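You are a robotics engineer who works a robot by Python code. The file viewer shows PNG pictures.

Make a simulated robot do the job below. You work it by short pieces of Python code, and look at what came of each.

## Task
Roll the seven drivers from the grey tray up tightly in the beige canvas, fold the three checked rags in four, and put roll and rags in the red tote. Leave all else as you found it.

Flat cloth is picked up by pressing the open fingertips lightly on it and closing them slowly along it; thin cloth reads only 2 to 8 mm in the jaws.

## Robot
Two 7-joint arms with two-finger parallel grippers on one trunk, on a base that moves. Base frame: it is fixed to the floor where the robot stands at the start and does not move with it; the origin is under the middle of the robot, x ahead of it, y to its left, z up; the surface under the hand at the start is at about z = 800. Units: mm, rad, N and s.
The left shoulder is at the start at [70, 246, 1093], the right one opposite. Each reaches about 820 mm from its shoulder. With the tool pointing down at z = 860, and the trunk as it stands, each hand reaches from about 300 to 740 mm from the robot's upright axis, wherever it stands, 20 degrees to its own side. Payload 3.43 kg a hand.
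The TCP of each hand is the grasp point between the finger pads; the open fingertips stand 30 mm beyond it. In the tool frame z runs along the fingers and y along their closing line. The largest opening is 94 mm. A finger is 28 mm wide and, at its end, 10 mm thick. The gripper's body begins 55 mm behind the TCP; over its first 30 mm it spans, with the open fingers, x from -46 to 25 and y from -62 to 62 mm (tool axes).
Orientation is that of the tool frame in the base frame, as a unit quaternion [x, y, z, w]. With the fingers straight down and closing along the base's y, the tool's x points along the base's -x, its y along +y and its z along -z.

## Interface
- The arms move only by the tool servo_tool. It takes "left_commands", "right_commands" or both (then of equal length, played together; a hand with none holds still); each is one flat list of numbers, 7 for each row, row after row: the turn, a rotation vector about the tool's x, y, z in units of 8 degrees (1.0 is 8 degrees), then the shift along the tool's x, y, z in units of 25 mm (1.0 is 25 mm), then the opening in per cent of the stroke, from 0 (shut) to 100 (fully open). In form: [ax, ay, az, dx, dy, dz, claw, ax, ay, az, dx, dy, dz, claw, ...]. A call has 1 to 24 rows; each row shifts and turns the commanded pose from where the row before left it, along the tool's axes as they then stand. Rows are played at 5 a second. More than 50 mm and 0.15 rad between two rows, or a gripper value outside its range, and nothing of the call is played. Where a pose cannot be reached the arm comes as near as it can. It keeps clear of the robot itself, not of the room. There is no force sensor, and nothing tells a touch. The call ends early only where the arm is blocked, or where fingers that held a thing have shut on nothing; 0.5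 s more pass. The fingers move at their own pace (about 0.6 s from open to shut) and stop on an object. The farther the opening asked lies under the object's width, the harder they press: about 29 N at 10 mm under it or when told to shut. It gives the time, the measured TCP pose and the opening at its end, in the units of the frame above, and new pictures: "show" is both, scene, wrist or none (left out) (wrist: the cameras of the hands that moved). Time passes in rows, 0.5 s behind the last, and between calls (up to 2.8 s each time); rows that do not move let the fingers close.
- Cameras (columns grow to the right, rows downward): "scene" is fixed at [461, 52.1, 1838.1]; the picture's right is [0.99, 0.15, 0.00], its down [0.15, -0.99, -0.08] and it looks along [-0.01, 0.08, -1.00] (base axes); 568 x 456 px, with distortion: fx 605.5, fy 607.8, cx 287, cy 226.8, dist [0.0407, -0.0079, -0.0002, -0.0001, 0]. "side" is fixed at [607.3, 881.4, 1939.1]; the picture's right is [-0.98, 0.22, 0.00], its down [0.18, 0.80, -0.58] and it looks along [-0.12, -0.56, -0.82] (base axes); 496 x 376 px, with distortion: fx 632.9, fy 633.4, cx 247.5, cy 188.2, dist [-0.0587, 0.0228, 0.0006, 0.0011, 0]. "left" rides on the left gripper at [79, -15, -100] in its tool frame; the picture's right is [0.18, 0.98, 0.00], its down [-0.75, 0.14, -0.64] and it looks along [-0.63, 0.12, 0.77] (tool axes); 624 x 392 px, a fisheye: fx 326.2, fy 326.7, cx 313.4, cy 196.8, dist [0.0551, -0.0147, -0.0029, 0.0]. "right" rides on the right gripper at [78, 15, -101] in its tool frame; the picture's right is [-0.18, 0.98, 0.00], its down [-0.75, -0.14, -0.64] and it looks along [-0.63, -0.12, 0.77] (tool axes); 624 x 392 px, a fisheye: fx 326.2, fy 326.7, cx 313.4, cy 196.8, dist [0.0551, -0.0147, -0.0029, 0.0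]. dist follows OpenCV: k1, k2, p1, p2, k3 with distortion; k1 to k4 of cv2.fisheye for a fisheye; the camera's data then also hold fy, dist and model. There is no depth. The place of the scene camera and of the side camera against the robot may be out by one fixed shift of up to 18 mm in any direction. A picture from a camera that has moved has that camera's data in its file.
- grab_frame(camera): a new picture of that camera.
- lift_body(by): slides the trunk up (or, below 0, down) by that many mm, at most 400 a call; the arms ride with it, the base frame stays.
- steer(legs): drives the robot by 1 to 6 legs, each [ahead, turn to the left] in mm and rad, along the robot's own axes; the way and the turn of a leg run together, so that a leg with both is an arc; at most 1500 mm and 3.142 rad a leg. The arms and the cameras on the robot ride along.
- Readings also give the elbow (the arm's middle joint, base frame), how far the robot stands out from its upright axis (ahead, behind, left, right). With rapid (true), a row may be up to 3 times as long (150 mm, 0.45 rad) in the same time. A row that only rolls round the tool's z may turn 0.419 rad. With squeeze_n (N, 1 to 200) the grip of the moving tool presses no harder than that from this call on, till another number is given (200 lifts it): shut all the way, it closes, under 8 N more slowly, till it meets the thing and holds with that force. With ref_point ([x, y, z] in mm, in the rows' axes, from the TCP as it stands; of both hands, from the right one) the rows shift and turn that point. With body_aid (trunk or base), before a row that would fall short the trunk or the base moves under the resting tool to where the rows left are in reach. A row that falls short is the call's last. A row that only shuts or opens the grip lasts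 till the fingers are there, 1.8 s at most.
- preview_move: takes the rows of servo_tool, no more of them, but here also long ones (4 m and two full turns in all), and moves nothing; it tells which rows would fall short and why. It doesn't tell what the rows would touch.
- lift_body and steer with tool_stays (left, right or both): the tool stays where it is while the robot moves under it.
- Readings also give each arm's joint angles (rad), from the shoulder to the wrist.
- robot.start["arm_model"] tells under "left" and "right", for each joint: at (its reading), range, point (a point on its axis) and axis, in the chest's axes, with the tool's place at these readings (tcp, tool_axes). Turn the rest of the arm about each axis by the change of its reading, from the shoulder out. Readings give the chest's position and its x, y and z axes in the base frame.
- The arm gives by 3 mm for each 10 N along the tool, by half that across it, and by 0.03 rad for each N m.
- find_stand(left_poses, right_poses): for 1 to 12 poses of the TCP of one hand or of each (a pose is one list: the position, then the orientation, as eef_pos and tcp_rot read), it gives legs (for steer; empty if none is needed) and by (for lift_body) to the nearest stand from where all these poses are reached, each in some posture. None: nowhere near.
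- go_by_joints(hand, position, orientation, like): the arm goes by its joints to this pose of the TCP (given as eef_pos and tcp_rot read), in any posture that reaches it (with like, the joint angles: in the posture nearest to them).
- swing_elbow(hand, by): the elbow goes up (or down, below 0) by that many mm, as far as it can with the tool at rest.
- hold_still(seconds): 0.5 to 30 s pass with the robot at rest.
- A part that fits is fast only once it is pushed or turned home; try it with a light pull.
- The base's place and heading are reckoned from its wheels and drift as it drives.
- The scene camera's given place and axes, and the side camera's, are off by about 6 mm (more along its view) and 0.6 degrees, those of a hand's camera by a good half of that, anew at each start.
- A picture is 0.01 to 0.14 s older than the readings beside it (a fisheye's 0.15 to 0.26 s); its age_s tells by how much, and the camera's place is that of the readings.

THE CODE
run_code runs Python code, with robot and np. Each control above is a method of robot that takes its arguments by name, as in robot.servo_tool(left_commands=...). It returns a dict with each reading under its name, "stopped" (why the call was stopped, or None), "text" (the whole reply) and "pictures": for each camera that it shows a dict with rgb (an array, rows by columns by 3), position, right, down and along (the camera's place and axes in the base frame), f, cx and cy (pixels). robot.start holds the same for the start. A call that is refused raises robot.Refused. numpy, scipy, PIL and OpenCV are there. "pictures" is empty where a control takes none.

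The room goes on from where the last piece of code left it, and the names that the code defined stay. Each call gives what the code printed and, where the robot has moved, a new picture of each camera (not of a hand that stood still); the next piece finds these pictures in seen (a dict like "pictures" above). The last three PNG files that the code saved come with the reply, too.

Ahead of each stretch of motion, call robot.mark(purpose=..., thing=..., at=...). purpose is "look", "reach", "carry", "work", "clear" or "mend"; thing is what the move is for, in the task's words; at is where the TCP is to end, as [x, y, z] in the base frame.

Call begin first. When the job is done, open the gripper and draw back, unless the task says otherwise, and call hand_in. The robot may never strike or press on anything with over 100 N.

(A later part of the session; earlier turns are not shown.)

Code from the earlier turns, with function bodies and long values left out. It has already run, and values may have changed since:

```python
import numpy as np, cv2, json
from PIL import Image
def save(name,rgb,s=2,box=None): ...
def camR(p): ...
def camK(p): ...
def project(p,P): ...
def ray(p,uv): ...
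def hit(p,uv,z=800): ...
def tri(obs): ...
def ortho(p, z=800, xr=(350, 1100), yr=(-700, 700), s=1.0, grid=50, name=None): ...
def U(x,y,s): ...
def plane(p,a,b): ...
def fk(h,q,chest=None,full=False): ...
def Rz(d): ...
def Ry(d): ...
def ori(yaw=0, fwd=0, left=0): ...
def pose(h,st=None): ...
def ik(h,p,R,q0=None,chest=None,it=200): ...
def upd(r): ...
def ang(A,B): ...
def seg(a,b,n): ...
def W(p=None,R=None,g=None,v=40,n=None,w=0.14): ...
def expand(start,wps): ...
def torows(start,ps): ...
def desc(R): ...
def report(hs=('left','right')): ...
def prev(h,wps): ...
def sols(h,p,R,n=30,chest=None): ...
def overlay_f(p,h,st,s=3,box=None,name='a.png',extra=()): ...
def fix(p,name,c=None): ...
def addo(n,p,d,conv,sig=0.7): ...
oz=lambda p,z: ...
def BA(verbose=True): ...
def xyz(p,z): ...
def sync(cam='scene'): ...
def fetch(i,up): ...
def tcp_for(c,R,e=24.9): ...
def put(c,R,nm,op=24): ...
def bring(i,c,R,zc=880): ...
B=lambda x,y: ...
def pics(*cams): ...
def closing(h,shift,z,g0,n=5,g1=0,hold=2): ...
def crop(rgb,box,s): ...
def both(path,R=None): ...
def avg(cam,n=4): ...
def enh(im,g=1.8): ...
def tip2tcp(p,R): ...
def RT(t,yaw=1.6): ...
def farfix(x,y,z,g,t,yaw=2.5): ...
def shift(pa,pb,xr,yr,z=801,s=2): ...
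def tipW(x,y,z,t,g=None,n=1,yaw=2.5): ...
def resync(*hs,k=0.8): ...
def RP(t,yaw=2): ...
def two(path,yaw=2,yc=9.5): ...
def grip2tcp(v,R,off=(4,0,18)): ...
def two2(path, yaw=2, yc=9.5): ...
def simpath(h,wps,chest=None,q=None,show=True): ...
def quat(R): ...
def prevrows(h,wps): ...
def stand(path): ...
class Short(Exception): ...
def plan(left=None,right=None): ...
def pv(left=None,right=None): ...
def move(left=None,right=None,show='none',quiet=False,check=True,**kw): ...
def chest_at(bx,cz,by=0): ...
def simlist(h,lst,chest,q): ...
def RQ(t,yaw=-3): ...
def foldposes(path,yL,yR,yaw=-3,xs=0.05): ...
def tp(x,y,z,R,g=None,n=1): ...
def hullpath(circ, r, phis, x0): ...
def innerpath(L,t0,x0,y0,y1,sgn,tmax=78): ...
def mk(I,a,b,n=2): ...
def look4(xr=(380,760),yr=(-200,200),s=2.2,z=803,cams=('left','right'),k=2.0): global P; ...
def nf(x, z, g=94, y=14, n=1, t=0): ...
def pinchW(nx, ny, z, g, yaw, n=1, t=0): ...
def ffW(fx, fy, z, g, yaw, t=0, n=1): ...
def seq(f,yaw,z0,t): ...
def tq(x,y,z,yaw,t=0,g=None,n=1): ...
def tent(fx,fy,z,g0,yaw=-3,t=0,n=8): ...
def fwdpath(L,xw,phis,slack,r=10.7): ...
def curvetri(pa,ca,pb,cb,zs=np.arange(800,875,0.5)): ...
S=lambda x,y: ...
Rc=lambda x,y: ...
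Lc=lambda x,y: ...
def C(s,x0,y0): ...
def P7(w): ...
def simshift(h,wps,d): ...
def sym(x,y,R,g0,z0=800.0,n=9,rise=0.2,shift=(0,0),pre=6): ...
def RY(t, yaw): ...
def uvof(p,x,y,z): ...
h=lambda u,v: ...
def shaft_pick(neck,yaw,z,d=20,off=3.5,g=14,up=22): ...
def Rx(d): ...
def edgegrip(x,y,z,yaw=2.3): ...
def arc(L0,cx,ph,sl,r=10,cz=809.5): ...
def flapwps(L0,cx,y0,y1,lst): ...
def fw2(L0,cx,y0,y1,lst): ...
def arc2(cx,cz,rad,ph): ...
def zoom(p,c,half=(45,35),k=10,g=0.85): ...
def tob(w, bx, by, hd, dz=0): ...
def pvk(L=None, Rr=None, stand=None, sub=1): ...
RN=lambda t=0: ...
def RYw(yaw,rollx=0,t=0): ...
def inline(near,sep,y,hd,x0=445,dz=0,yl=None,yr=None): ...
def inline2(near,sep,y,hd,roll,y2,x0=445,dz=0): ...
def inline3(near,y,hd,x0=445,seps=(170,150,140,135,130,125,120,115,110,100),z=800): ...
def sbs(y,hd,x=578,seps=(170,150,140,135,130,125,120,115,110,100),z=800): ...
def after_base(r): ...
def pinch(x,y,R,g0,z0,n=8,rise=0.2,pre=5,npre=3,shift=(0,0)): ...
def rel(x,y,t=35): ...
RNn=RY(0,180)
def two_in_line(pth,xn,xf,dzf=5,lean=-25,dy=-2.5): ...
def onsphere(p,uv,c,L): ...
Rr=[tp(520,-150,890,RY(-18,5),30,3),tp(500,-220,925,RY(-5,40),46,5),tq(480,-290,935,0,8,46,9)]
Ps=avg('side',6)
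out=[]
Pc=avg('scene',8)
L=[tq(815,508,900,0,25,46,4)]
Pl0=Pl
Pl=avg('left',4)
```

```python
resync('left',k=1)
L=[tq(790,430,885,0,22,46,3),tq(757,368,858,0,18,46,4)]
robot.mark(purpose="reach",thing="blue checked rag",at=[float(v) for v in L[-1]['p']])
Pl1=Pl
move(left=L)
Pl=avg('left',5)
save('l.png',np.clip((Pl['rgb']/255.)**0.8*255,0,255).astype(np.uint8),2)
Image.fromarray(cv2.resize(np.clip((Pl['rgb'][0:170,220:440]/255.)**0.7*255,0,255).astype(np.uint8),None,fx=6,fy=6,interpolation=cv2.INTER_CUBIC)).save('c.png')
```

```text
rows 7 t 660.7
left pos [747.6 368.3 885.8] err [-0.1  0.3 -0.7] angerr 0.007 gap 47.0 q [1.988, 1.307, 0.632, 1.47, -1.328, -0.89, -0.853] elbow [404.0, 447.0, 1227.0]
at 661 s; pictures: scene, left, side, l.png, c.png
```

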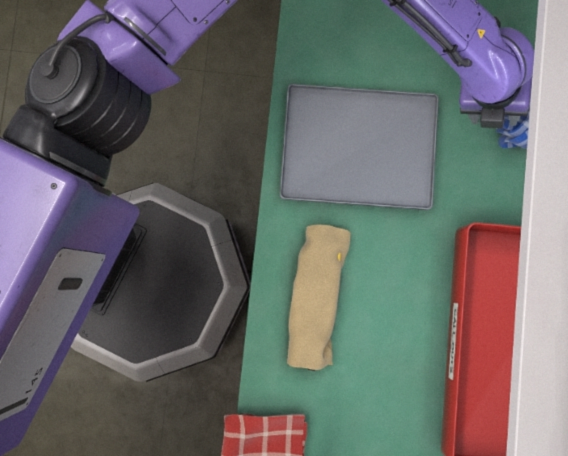

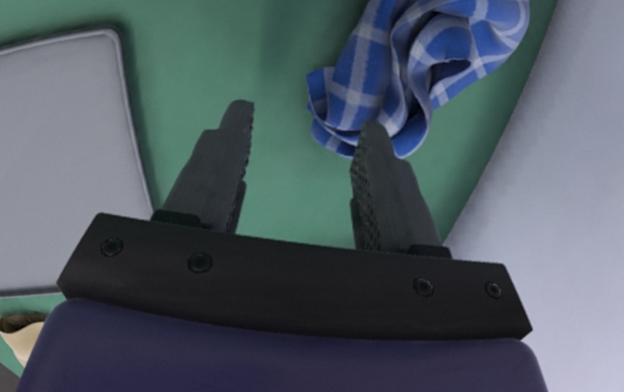

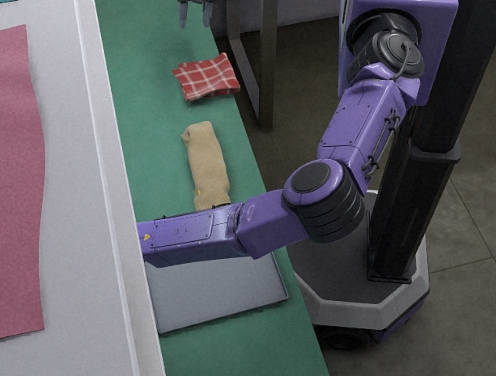

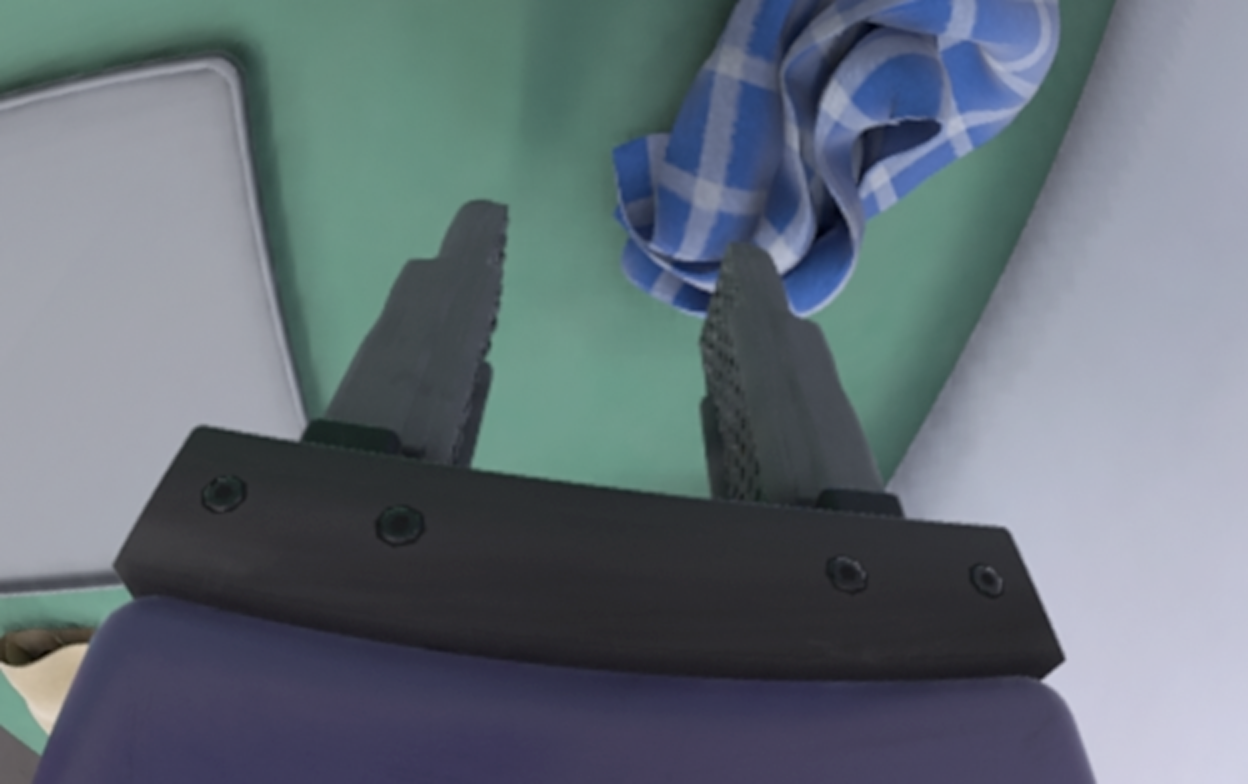

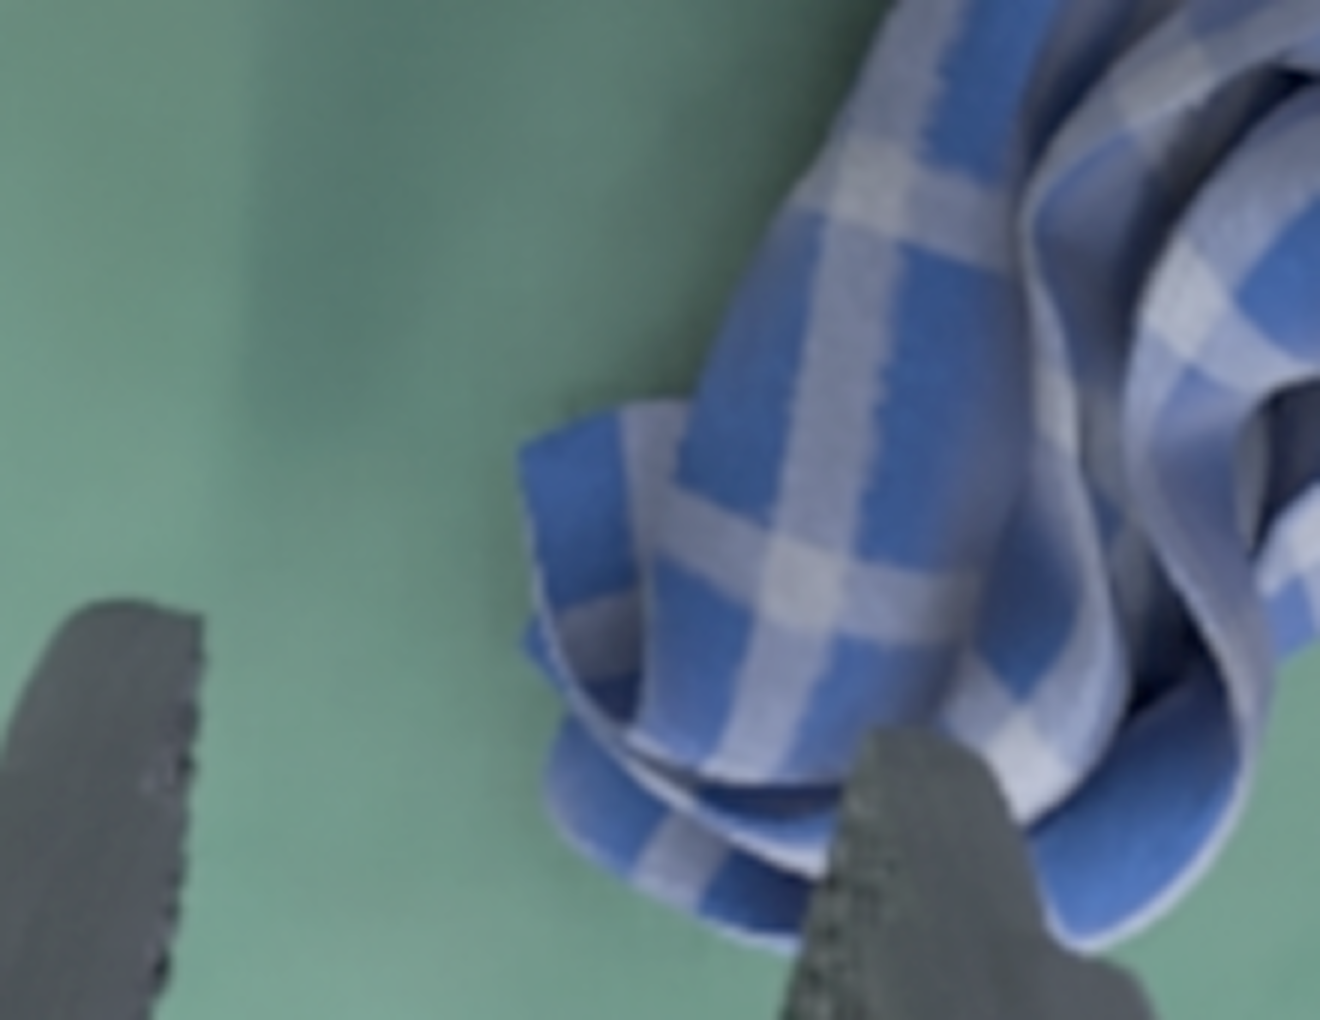

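```python
Pc=avg('scene',8)
u0,v0=project(Pc,np.array([[800,380,810.]]))[0].astype(int)
sc_=lambda a,b:(u0-30+(a+0.5)/12-0.5,v0-40+(b+0.5)/12-0.5)
lc=lambda a,b:(220+(a+0.5)/6-0.5,(b+0.5)/6-0.5)
l0=lambda a,b:(235+(a-720+0.5)/4.8-0.5,(b+0.5)/4.8-0.5)
print('tip',tri([(Pl,lc(520,448)),(Pc,sc_(182,515))]))
print('tip2',tri([(Pl,lc(524,645)),(Pc,sc_(195,645))]))
print('cross1',tri([(Pl,lc(802,585)),(Pc,sc_(392,508)),(Pl0,l0(858,708))]))
print('cross2',tri([(Pl,lc(872,185)),(Pc,sc_(410,268)),(Pl0,l0(880,468))]))
print('cross3',tri([(Pl,lc(1020,770)),(Pl0,l0(995,800))]))
print('cross4',tri([(Pl,lc(1185,300)),(Pl0,l0(1068,520))]))
print('edge a',tri([(Pl,h(963,153)),(Pl0,l0(1425,518))]),hit(Pl,h(963,153),801),hit(Pl0,l0(1425,518),801))
print('edge b',tri([(Pl,h(890,203)),(Pl0,l0(1272,640))]),hit(Pl,h(890,203),801),hit(Pl0,l0(1272,640),801))
print('x a',tri([(Pl,h(952,132)),(Pl0,l0(1392,472))]))
Image.fromarray(np.hstack([np.clip((ortho(p_,801,(750,970),(310,470),4,grid=20)/255.)**0.75*255,0,255).astype(np.uint8) for p_ in (Pl,Pl0)])).save('b.png')
```

```text
tip (array([775.83072479, 377.26938517, 797.57097891]), [1.4, 1.4])
tip2 (array([778.40598394, 357.22827938, 802.61186634]), [1.3, 1.3])
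cross1 (array([799.95916066, 375.0600946 , 818.77812462]), [2.8, 0.9, 2.3])
cross2 (array([802.64899446, 413.27572308, 807.45219686]), [2.8, 1.3, 2.5])
cross3 (array([830.16289421, 353.92504068, 819.49867251]), [0.7, 0.7])
cross4 (array([836.95782559, 406.63919015, 812.88099527]), [0.1, 0.1])
edge a (array([941.26523562, 389.7479928 , 779.92340482]), [0.3, 0.3]) [916.21484124 395.34887403 801.        ] [922.74121221 400.20860145 801.        ]
edge b (array([908.17213285, 361.30247135, 781.67217456]), [0.5, 0.5]) [888.03323924 369.41430506 801.        ] [893.85214745 373.03152939 801.        ]
x a (array([934.05352256, 397.28962149, 774.48911724]), [0.7, 0.7])
at 661 s; pictures: b.png
```

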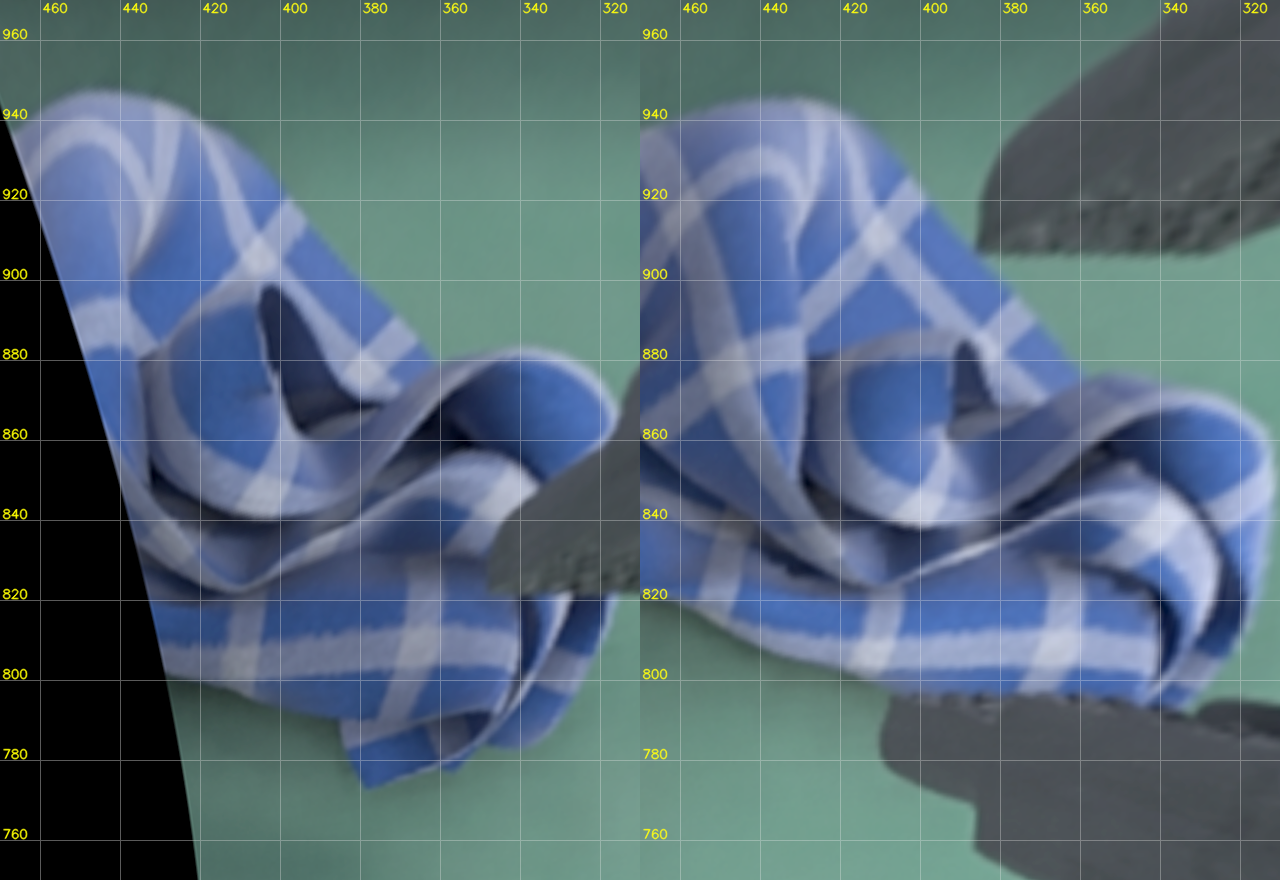

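```python
L=[tp(752,370,850,RY(8,135),40,6),tp(766,371,832,RY(0,180),34,6)]
robot.mark(purpose="reach",thing="blue checked rag",at=[773,371,829])
Pl2=Pl
move(left=L)
resync('left',k=1)
Pl=avg('left',5)
save('l.png',np.clip((Pl['rgb']/255.)**0.8*255,0,255).astype(np.uint8),2)
Image.fromarray(cv2.resize(np.clip((Pl['rgb'][60:230,200:420]/255.)**0.7*255,0,255).astype(np.uint8),None,fx=6,fy=6,interpolation=cv2.INTER_CUBIC)).save('c.png')
```

```text
rows 12 t 663.7
left pos [765.6 371.7 860.7] err [-0.4  0.7 -1.3] angerr 0.009 gap 35.0 q [1.747, 0.953, 0.611, 0.977, -0.637, -1.162, 0.412] elbow [474.0, 373.0, 1219.0]
at 664 s; pictures: scene, left, side, l.png, c.png
```

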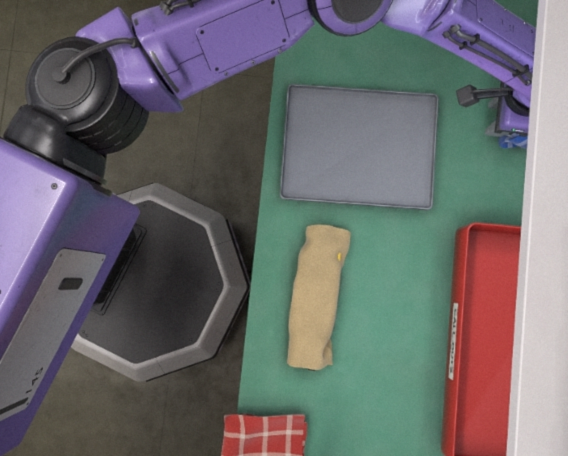

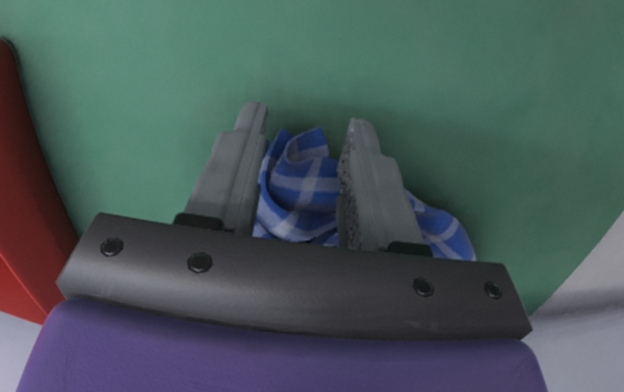

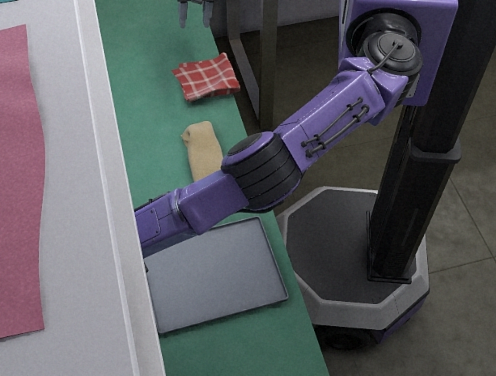

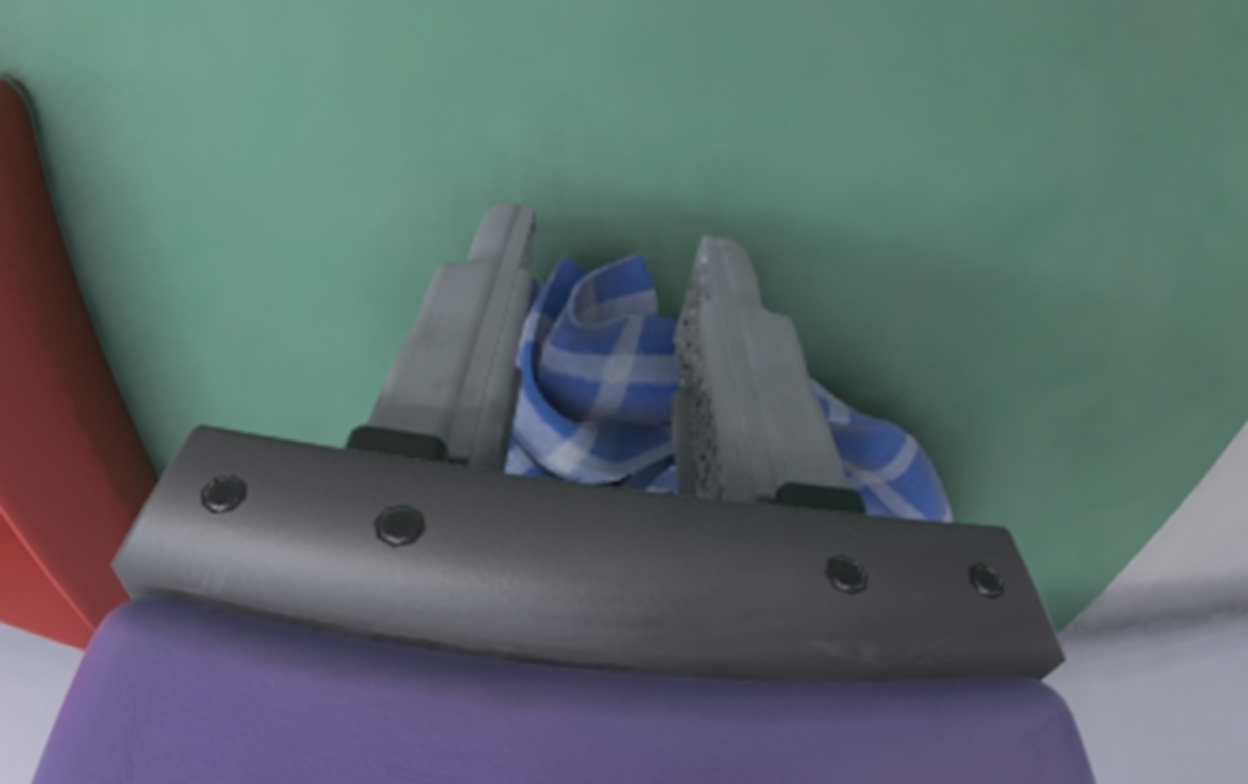

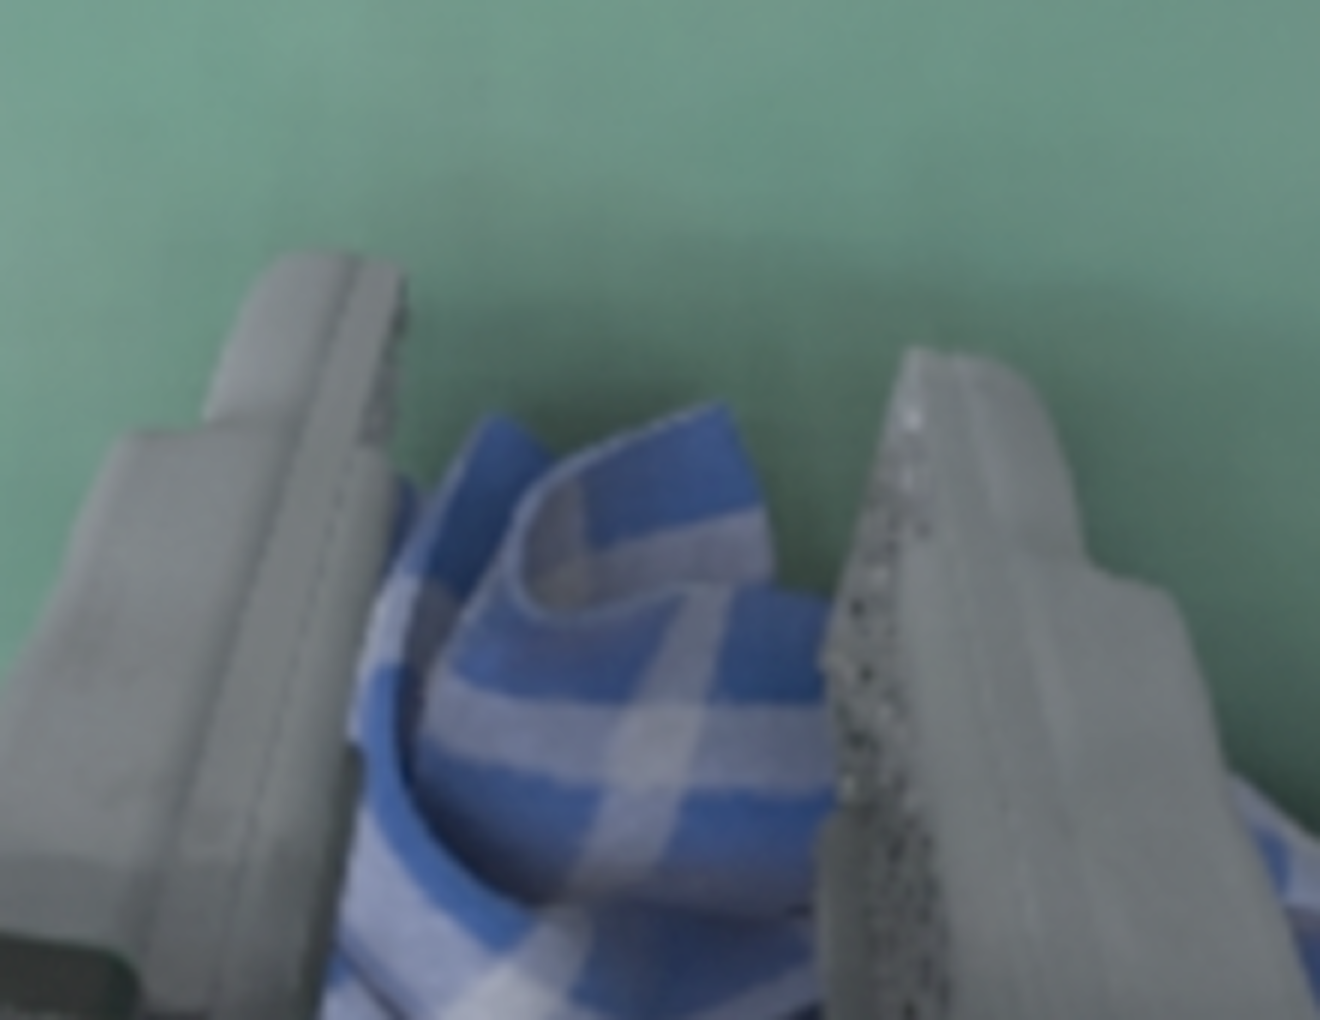

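```python
ln=lambda a,b:(200+(a+0.5)/6-0.5,60+(b+0.5)/6-0.5)
for nm,a,b in (('corner',(720,403),(520,448)),('tip2',(497,413),(524,645)),('line on edge',(765,508),(620,407)),('line2 on edge',(578,462),(548,612)),('cross1',(655,750),(802,585)),('fold edge',(712,588),(650,500))):
    X,e=tri([(Pl,ln(*a)),(Pl2,lc(*b))]);print(nm,np.round(X,1),e)
print(np.round(hit(Pl,ln(720,403),802),1),np.round(hit(Pl,ln(497,413),802),1))
Image.fromarray(np.clip((ortho(Pl,806,(740,830),(320,420),9,grid=10)/255.)**0.75*255,0,255).astype(np.uint8)).save('b.png')
```

```text
corner [770.6 380.8 807.5] [0.0, 0.0]
tip2 [773.4 361.4 811. ] [0.2, 0.2]
line on edge [778.9 386.6 810. ] [0.1, 0.1]
line2 on edge [772.  368.8 819.4] [0.0, 0.0]
cross1 [790.4 378.8 832.8] [0.1, 0.1]
fold edge [778.9 381.9 823.3] [0.8, 0.8]
[773.4 381.4 802. ] [778.1 361.3 802. ]
at 664 s; pictures: b.png
```

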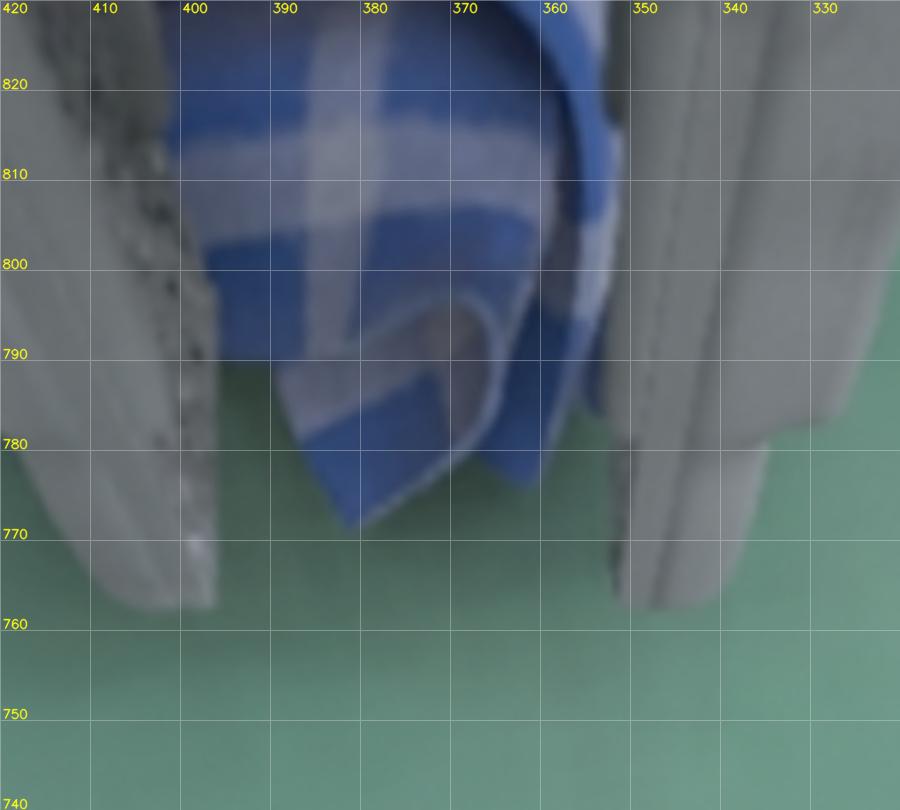

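```python
Rb=RY(15,180)
robot.mark(purpose="reach",thing="blue checked rag",at=[float(v) for v in tip2tcp([769.5,378,805],Rb)])
L=[tp(764,379.5,828,Rb,28,3),tp(769.5,379.5,805.5,Rb,28,4),tp(769.5,379.2,805,Rb,20,1),tp(769.5,378.6,804.8,Rb,11,1),tp(769.5,378,805,Rb,0,1),tp(769.5,378,805.4,Rb,0,3)]
move(left=L)
Pl=avg('left',5)
Image.fromarray(cv2.resize(np.clip((Pl['rgb'][40:230,180:440]/255.)**0.7*255,0,255).astype(np.uint8),None,fx=5,fy=5,interpolation=cv2.INTER_CUBIC)).save('c.png')
```

```text
rows 13 t 667.3
left pos [761.7 378.1 834.4] err [-0.   0.1  0. ] angerr 0.004 gap 0.0 q [1.841, 1.079, 0.494, 1.229, -0.97, -0.703, 0.445] elbow [450.0, 404.0, 1225.0]
at 667 s; pictures: scene, left, side, c.png
```

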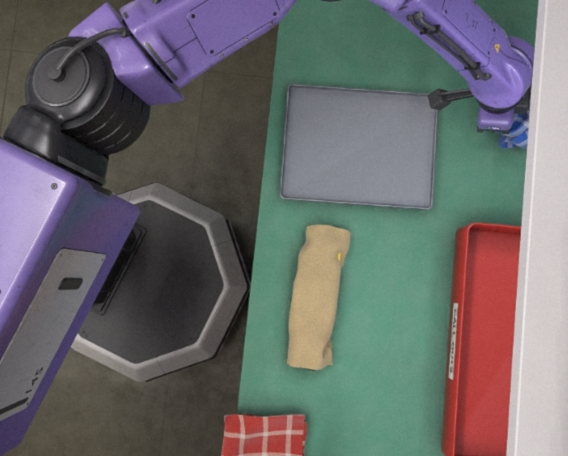

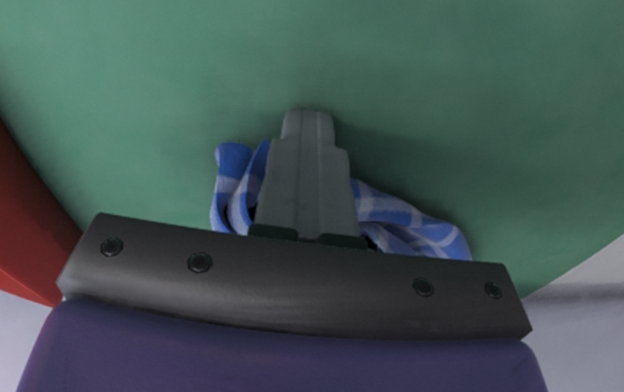

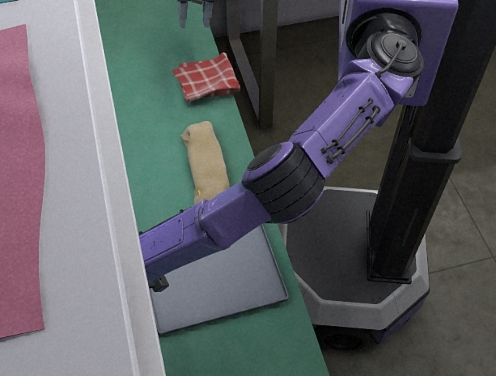

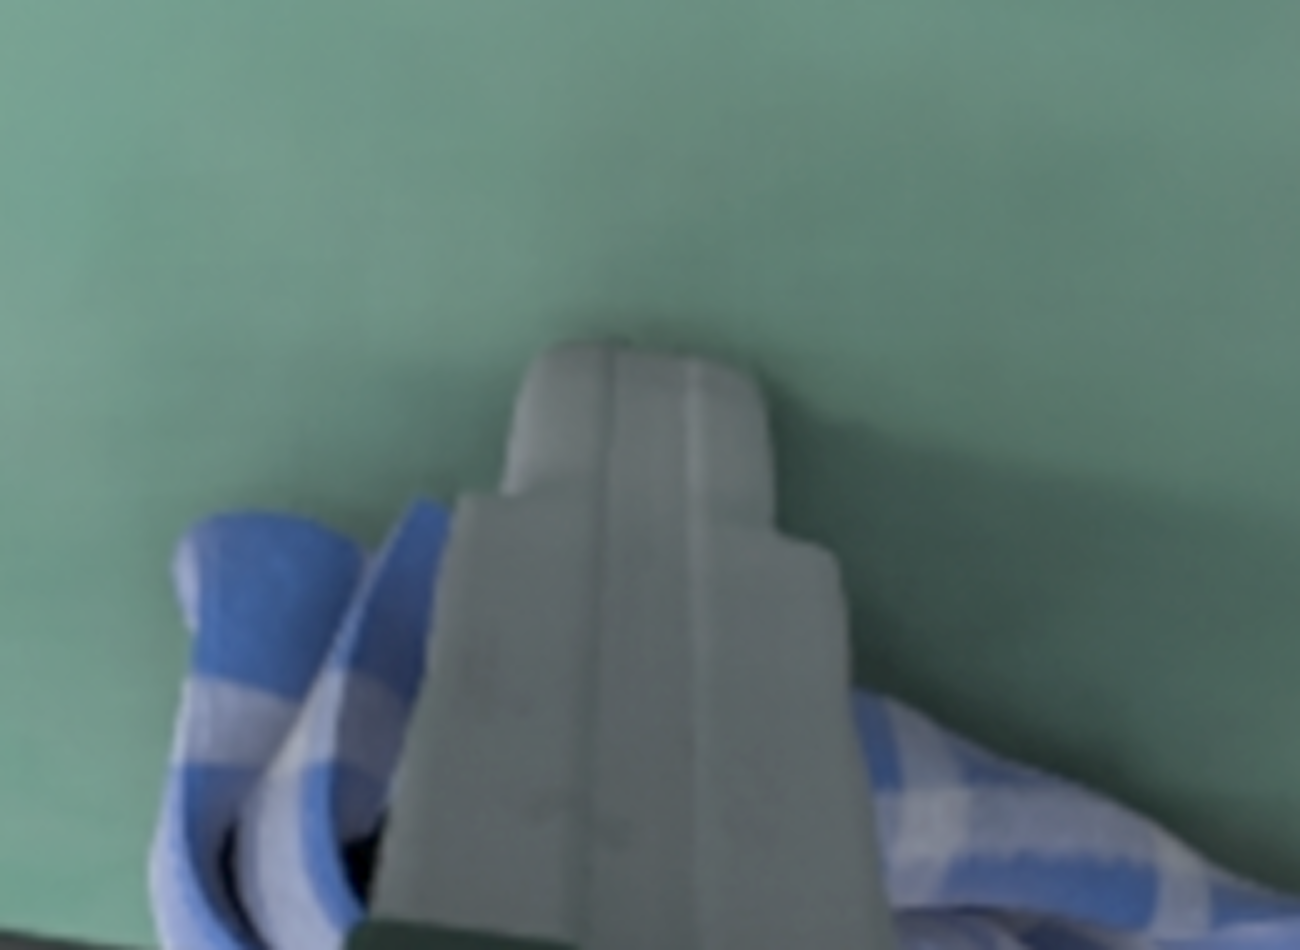

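```python
robot.mark(purpose="mend",thing="blue checked rag",at=[float(v) for v in tip2tcp([762,380,822],Rb)])
move(left=[tp(765,379,812,Rb,16,2),tp(762,381,822,Rb,50,3)])
Pl3=Pl=avg('left',5)
Image.fromarray(cv2.resize(np.clip((Pl['rgb'][40:230,180:440]/255.)**0.7*255,0,255).astype(np.uint8),None,fx=5,fy=5,interpolation=cv2.INTER_CUBIC)).save('c.png')
Image.fromarray(np.clip((ortho(Pl,803,(750,840),(330,430),9,grid=10)/255.)**0.75*255,0,255).astype(np.uint8)).save('b.png')
```

```text
rows 5 t 668.8
left pos [754.8 381.  851.5] err [0.6 0.  0.5] angerr 0.002 gap 49.9 q [1.948, 1.126, 0.442, 1.3, -1.023, -0.735, 0.49] elbow [438.0, 416.0, 1236.0]
at 669 s; pictures: scene, left, side, c.png, b.png
```

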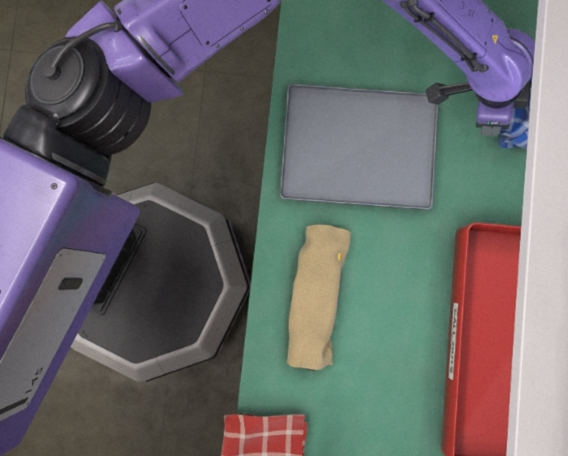

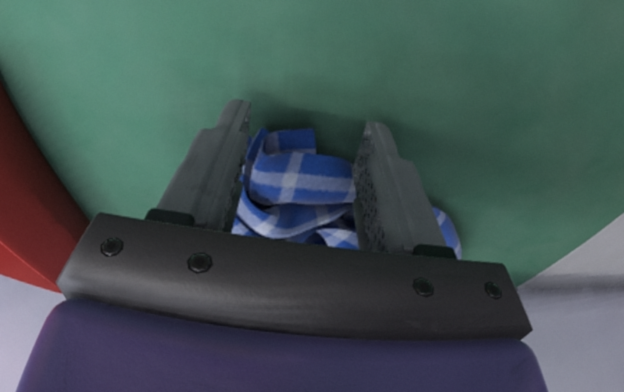

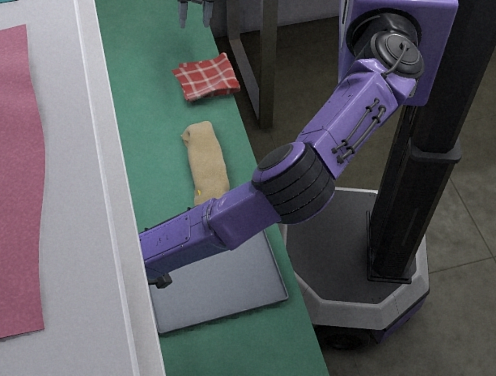

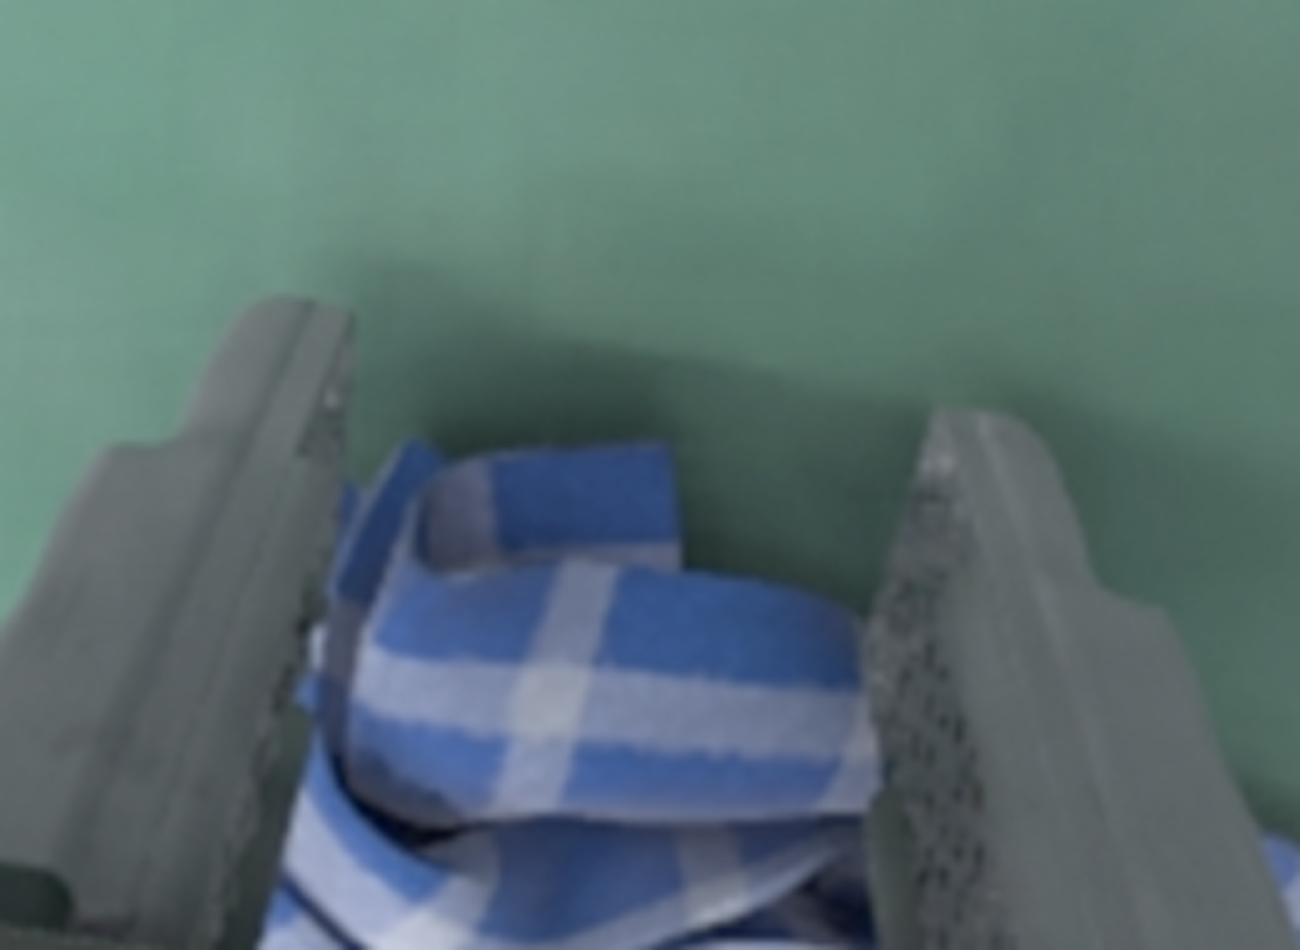

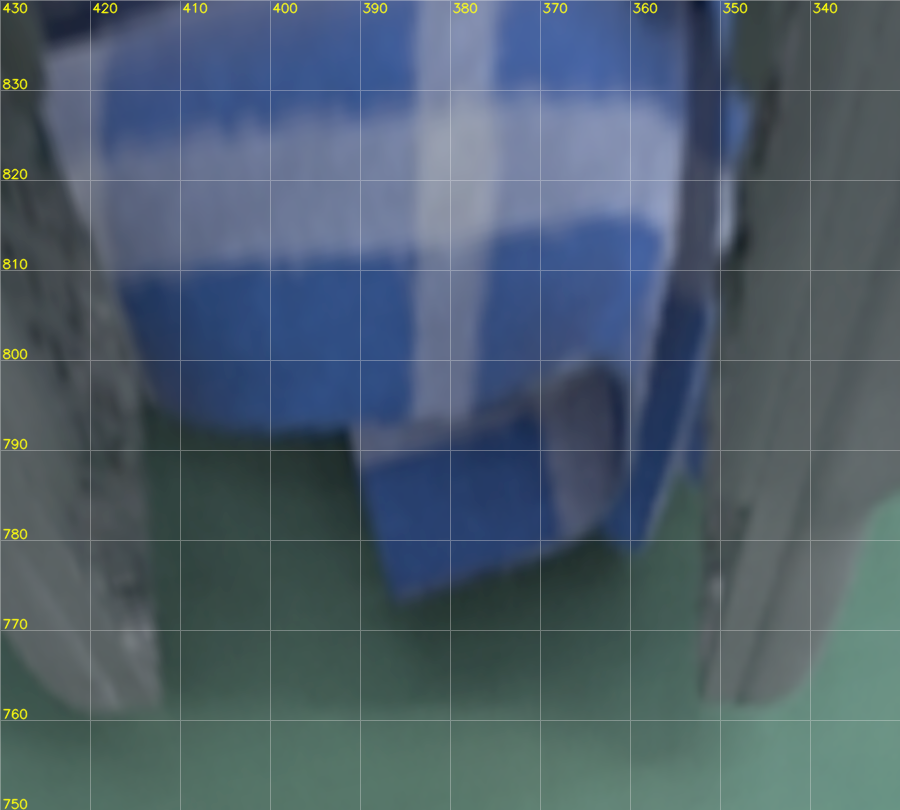

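```python
robot.mark(purpose="reach",thing="blue checked rag",at=[786,393,829.5])
L=[tp(780,392,842,RY(4,180),38,3),tp(786,393,830,RNn,38,2)]+pinch(786,393,RNn,38,799.3,n=7,npre=3)
move(left=L)
Pl=avg('left',5)
Image.fromarray(cv2.resize(np.clip((Pl['rgb'][40:230,180:440]/255.)**0.7*255,0,255).astype(np.uint8),None,fx=5,fy=5,interpolation=cv2.INTER_CUBIC)).save('c.png')
```

```text
rows 19 t 675.7
left pos [786.4 392.7 832.8] err [ 0.4 -0.3  2.5] angerr 0.006 gap 2.1 q [1.489, 0.817, 0.689, 0.599, -0.407, -1.225, 0.223] elbow [490.0, 339.0, 1171.0]
at 676 s; pictures: scene, left, side, c.png
```

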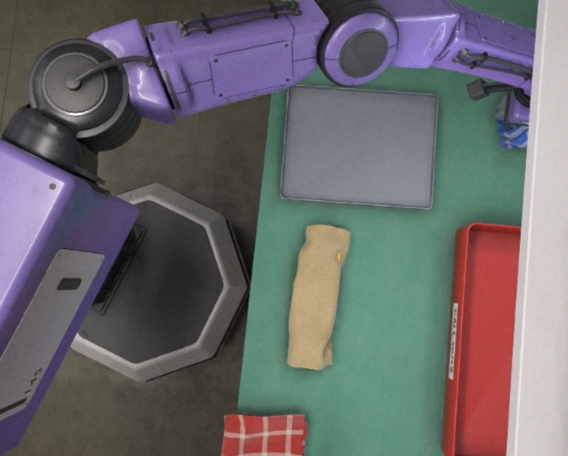

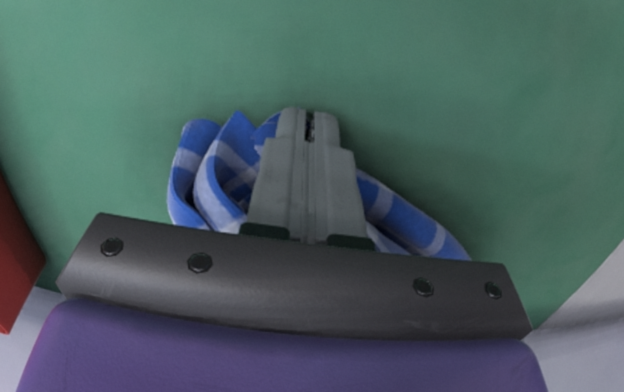

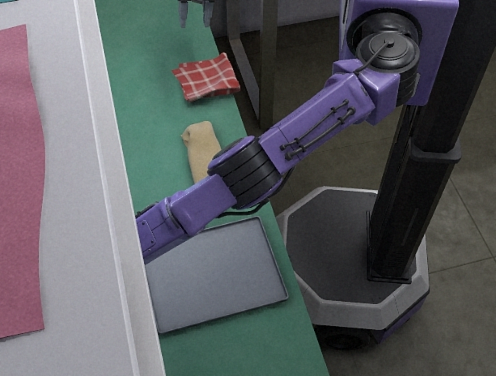

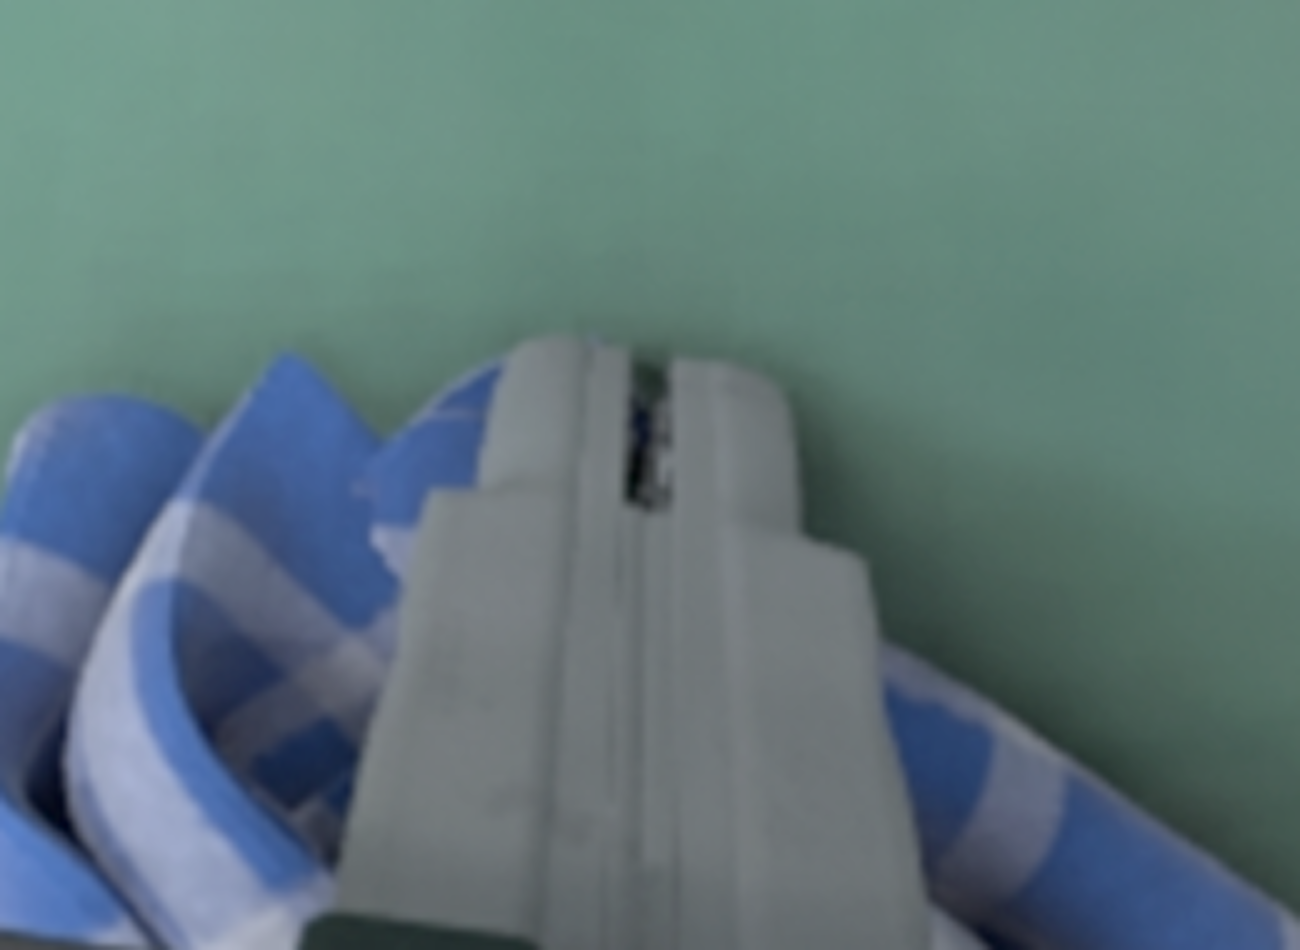

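```python
def RH(psi,t,yaw): return Rz(psi)@RY(t,yaw)
Lh=[tp(778,398,850,RH(0,10,180),0,3),tp(755,415,950,RH(0,32,180),0,4),tp(720,420,1060,RH(-5,52,180),0,4),tp(640,370,1160,RH(-20,58,180),0,4),tp(580,200,1195,RH(-35,55,180),0,5),tp(560,10,1195,RH(-45,52,180),0,5)]
simpath('left',Lh);print(pv(Lh))
```

```text
left [773. 398. 880.] err 0.0 0.000 [ 1.91  1.06  0.49  1.11 -0.76 -0.95  0.36] elbow [ 451.  400. 1238.] wrist [ 740.  398. 1067.]
left [739. 415. 975.] err 0.0 0.000 [ 2.73  1.88  0.44  1.68 -1.66 -1.27  0.68] elbow [ 309.  481. 1131.] wrist [ 638.  415. 1137.]
left [ 696.  422. 1078.] err 0.0 0.000 [ 2.63  2.25  0.91  2.   -1.73 -1.32  0.46] elbow [ 241.  461. 1060.] wrist [ 547.  435. 1195.]
left [ 616.  379. 1176.] err 0.0 0.000 [ 2.58  2.34  1.25  2.23 -1.27 -1.57  0.36] elbow [ 215.  457. 1054.] wrist [ 465.  434. 1277.]
left [ 560.  214. 1212.] err 6.1 0.015 [ 2.54  2.11  1.26  2.51 -1.11 -1.58  0.69] elbow [ 250.  483. 1104.] wrist [ 436.  307. 1322.]
left [ 543.   27. 1213.] err 0.0 0.000 [ 2.46  1.36  1.17  2.51 -1.38 -1.19  1.15] elbow [ 375.  457. 1272.] wrist [ 437.  133. 1330.]
left hand would fall short: row 19, 20, 21, 22, 23, 24 (row 19: joint 4 at its end (1 is at the shoulder); short by 13.0 mm and 0.017 rad; another posture of the arm reaches the last pose; with body_aid the robot looks for a place from which the rows are in reach)
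at 676 s; pictures: scene, side
```

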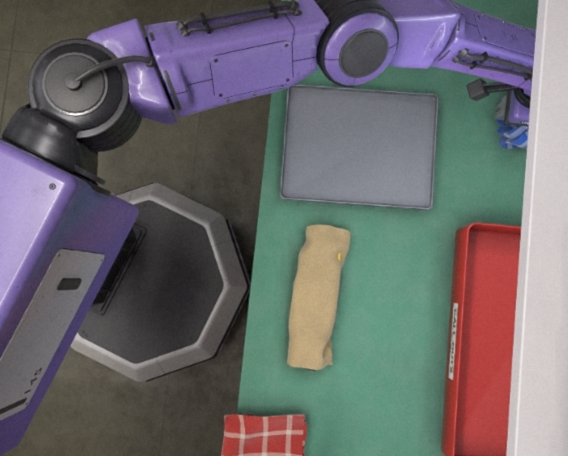

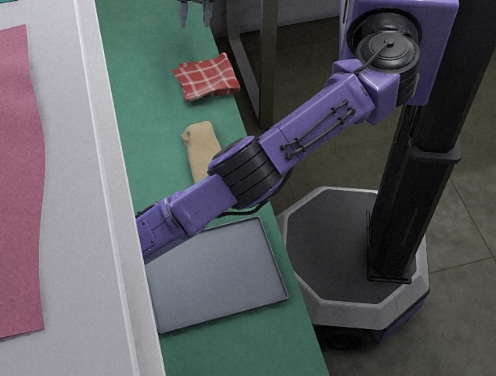

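```python
Lh=[tp(778,398,850,RH(0,10,180),0,3),tp(755,415,950,RH(0,32,180),0,4),tp(720,420,1060,RH(-5,50,180),0,4),tp(640,370,1165,RH(-20,48,180),0,4),tp(595,200,1205,RH(-35,40,180),0,5),tp(570,10,1205,RH(-45,42,180),0,6)]
simpath('left',Lh);t=pv(Lh);print(t)
if 'every row' in t:
    robot.mark(purpose="carry",thing="blue checked rag",at=[float(v) for v in Lh[-1]['p']])
    move(left=Lh)
    Pl=avg('left',3);Ps=avg('side',5);Pc=avg('scene',5)
    Image.fromarray(np.hstack([zoom(Ps,(570,10,1030),(70,90),k=5),zoom(Pc,(570,10,1030),(90,90),k=5)])).save('b.png')
```

```text
left [773. 398. 880.] err 0.0 0.000 [ 1.91  1.06  0.49  1.11 -0.76 -0.95  0.36] elbow [ 451.  400. 1238.] wrist [ 740.  398. 1067.]
left [739. 415. 975.] err 0.0 0.000 [ 2.73  1.88  0.44  1.68 -1.66 -1.27  0.68] elbow [ 309.  481. 1131.] wrist [ 638.  415. 1137.]
left [ 697.  422. 1079.] err 0.0 0.000 [ 2.63  2.22  0.91  1.99 -1.7  -1.37  0.48] elbow [ 247.  464. 1066.] wrist [ 552.  435. 1201.]
left [ 619.  378. 1185.] err 0.0 0.000 [ 2.56  2.17  1.27  2.16 -1.15 -1.78  0.54] elbow [ 241.  477. 1089.] wrist [ 486.  426. 1312.]
left [ 579.  211. 1228.] err 0.0 0.000 [ 2.51  1.79  1.29  2.32 -0.89 -1.81  0.88] elbow [ 305.  492. 1179.] wrist [ 479.  281. 1374.]
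left [ 556.   24. 1227.] err 0.0 0.000 [ 2.45  1.22  1.24  2.34 -1.09 -1.34  1.09] elbow [ 393.  435. 1302.] wrist [ 466.  114. 1368.]
every row is in reach
rows 26 t 682.3
left pos [ 557.1   23.4 1226.8] err [ 1.3 -0.8 -0.5] angerr 0.005 gap 2.1 q [2.393, 1.213, 1.292, 2.339, -1.1, -1.37, 1.11] elbow [399.0, 434.0, 1299.0]
at 686 s; pictures: scene, left, side, b.png
```

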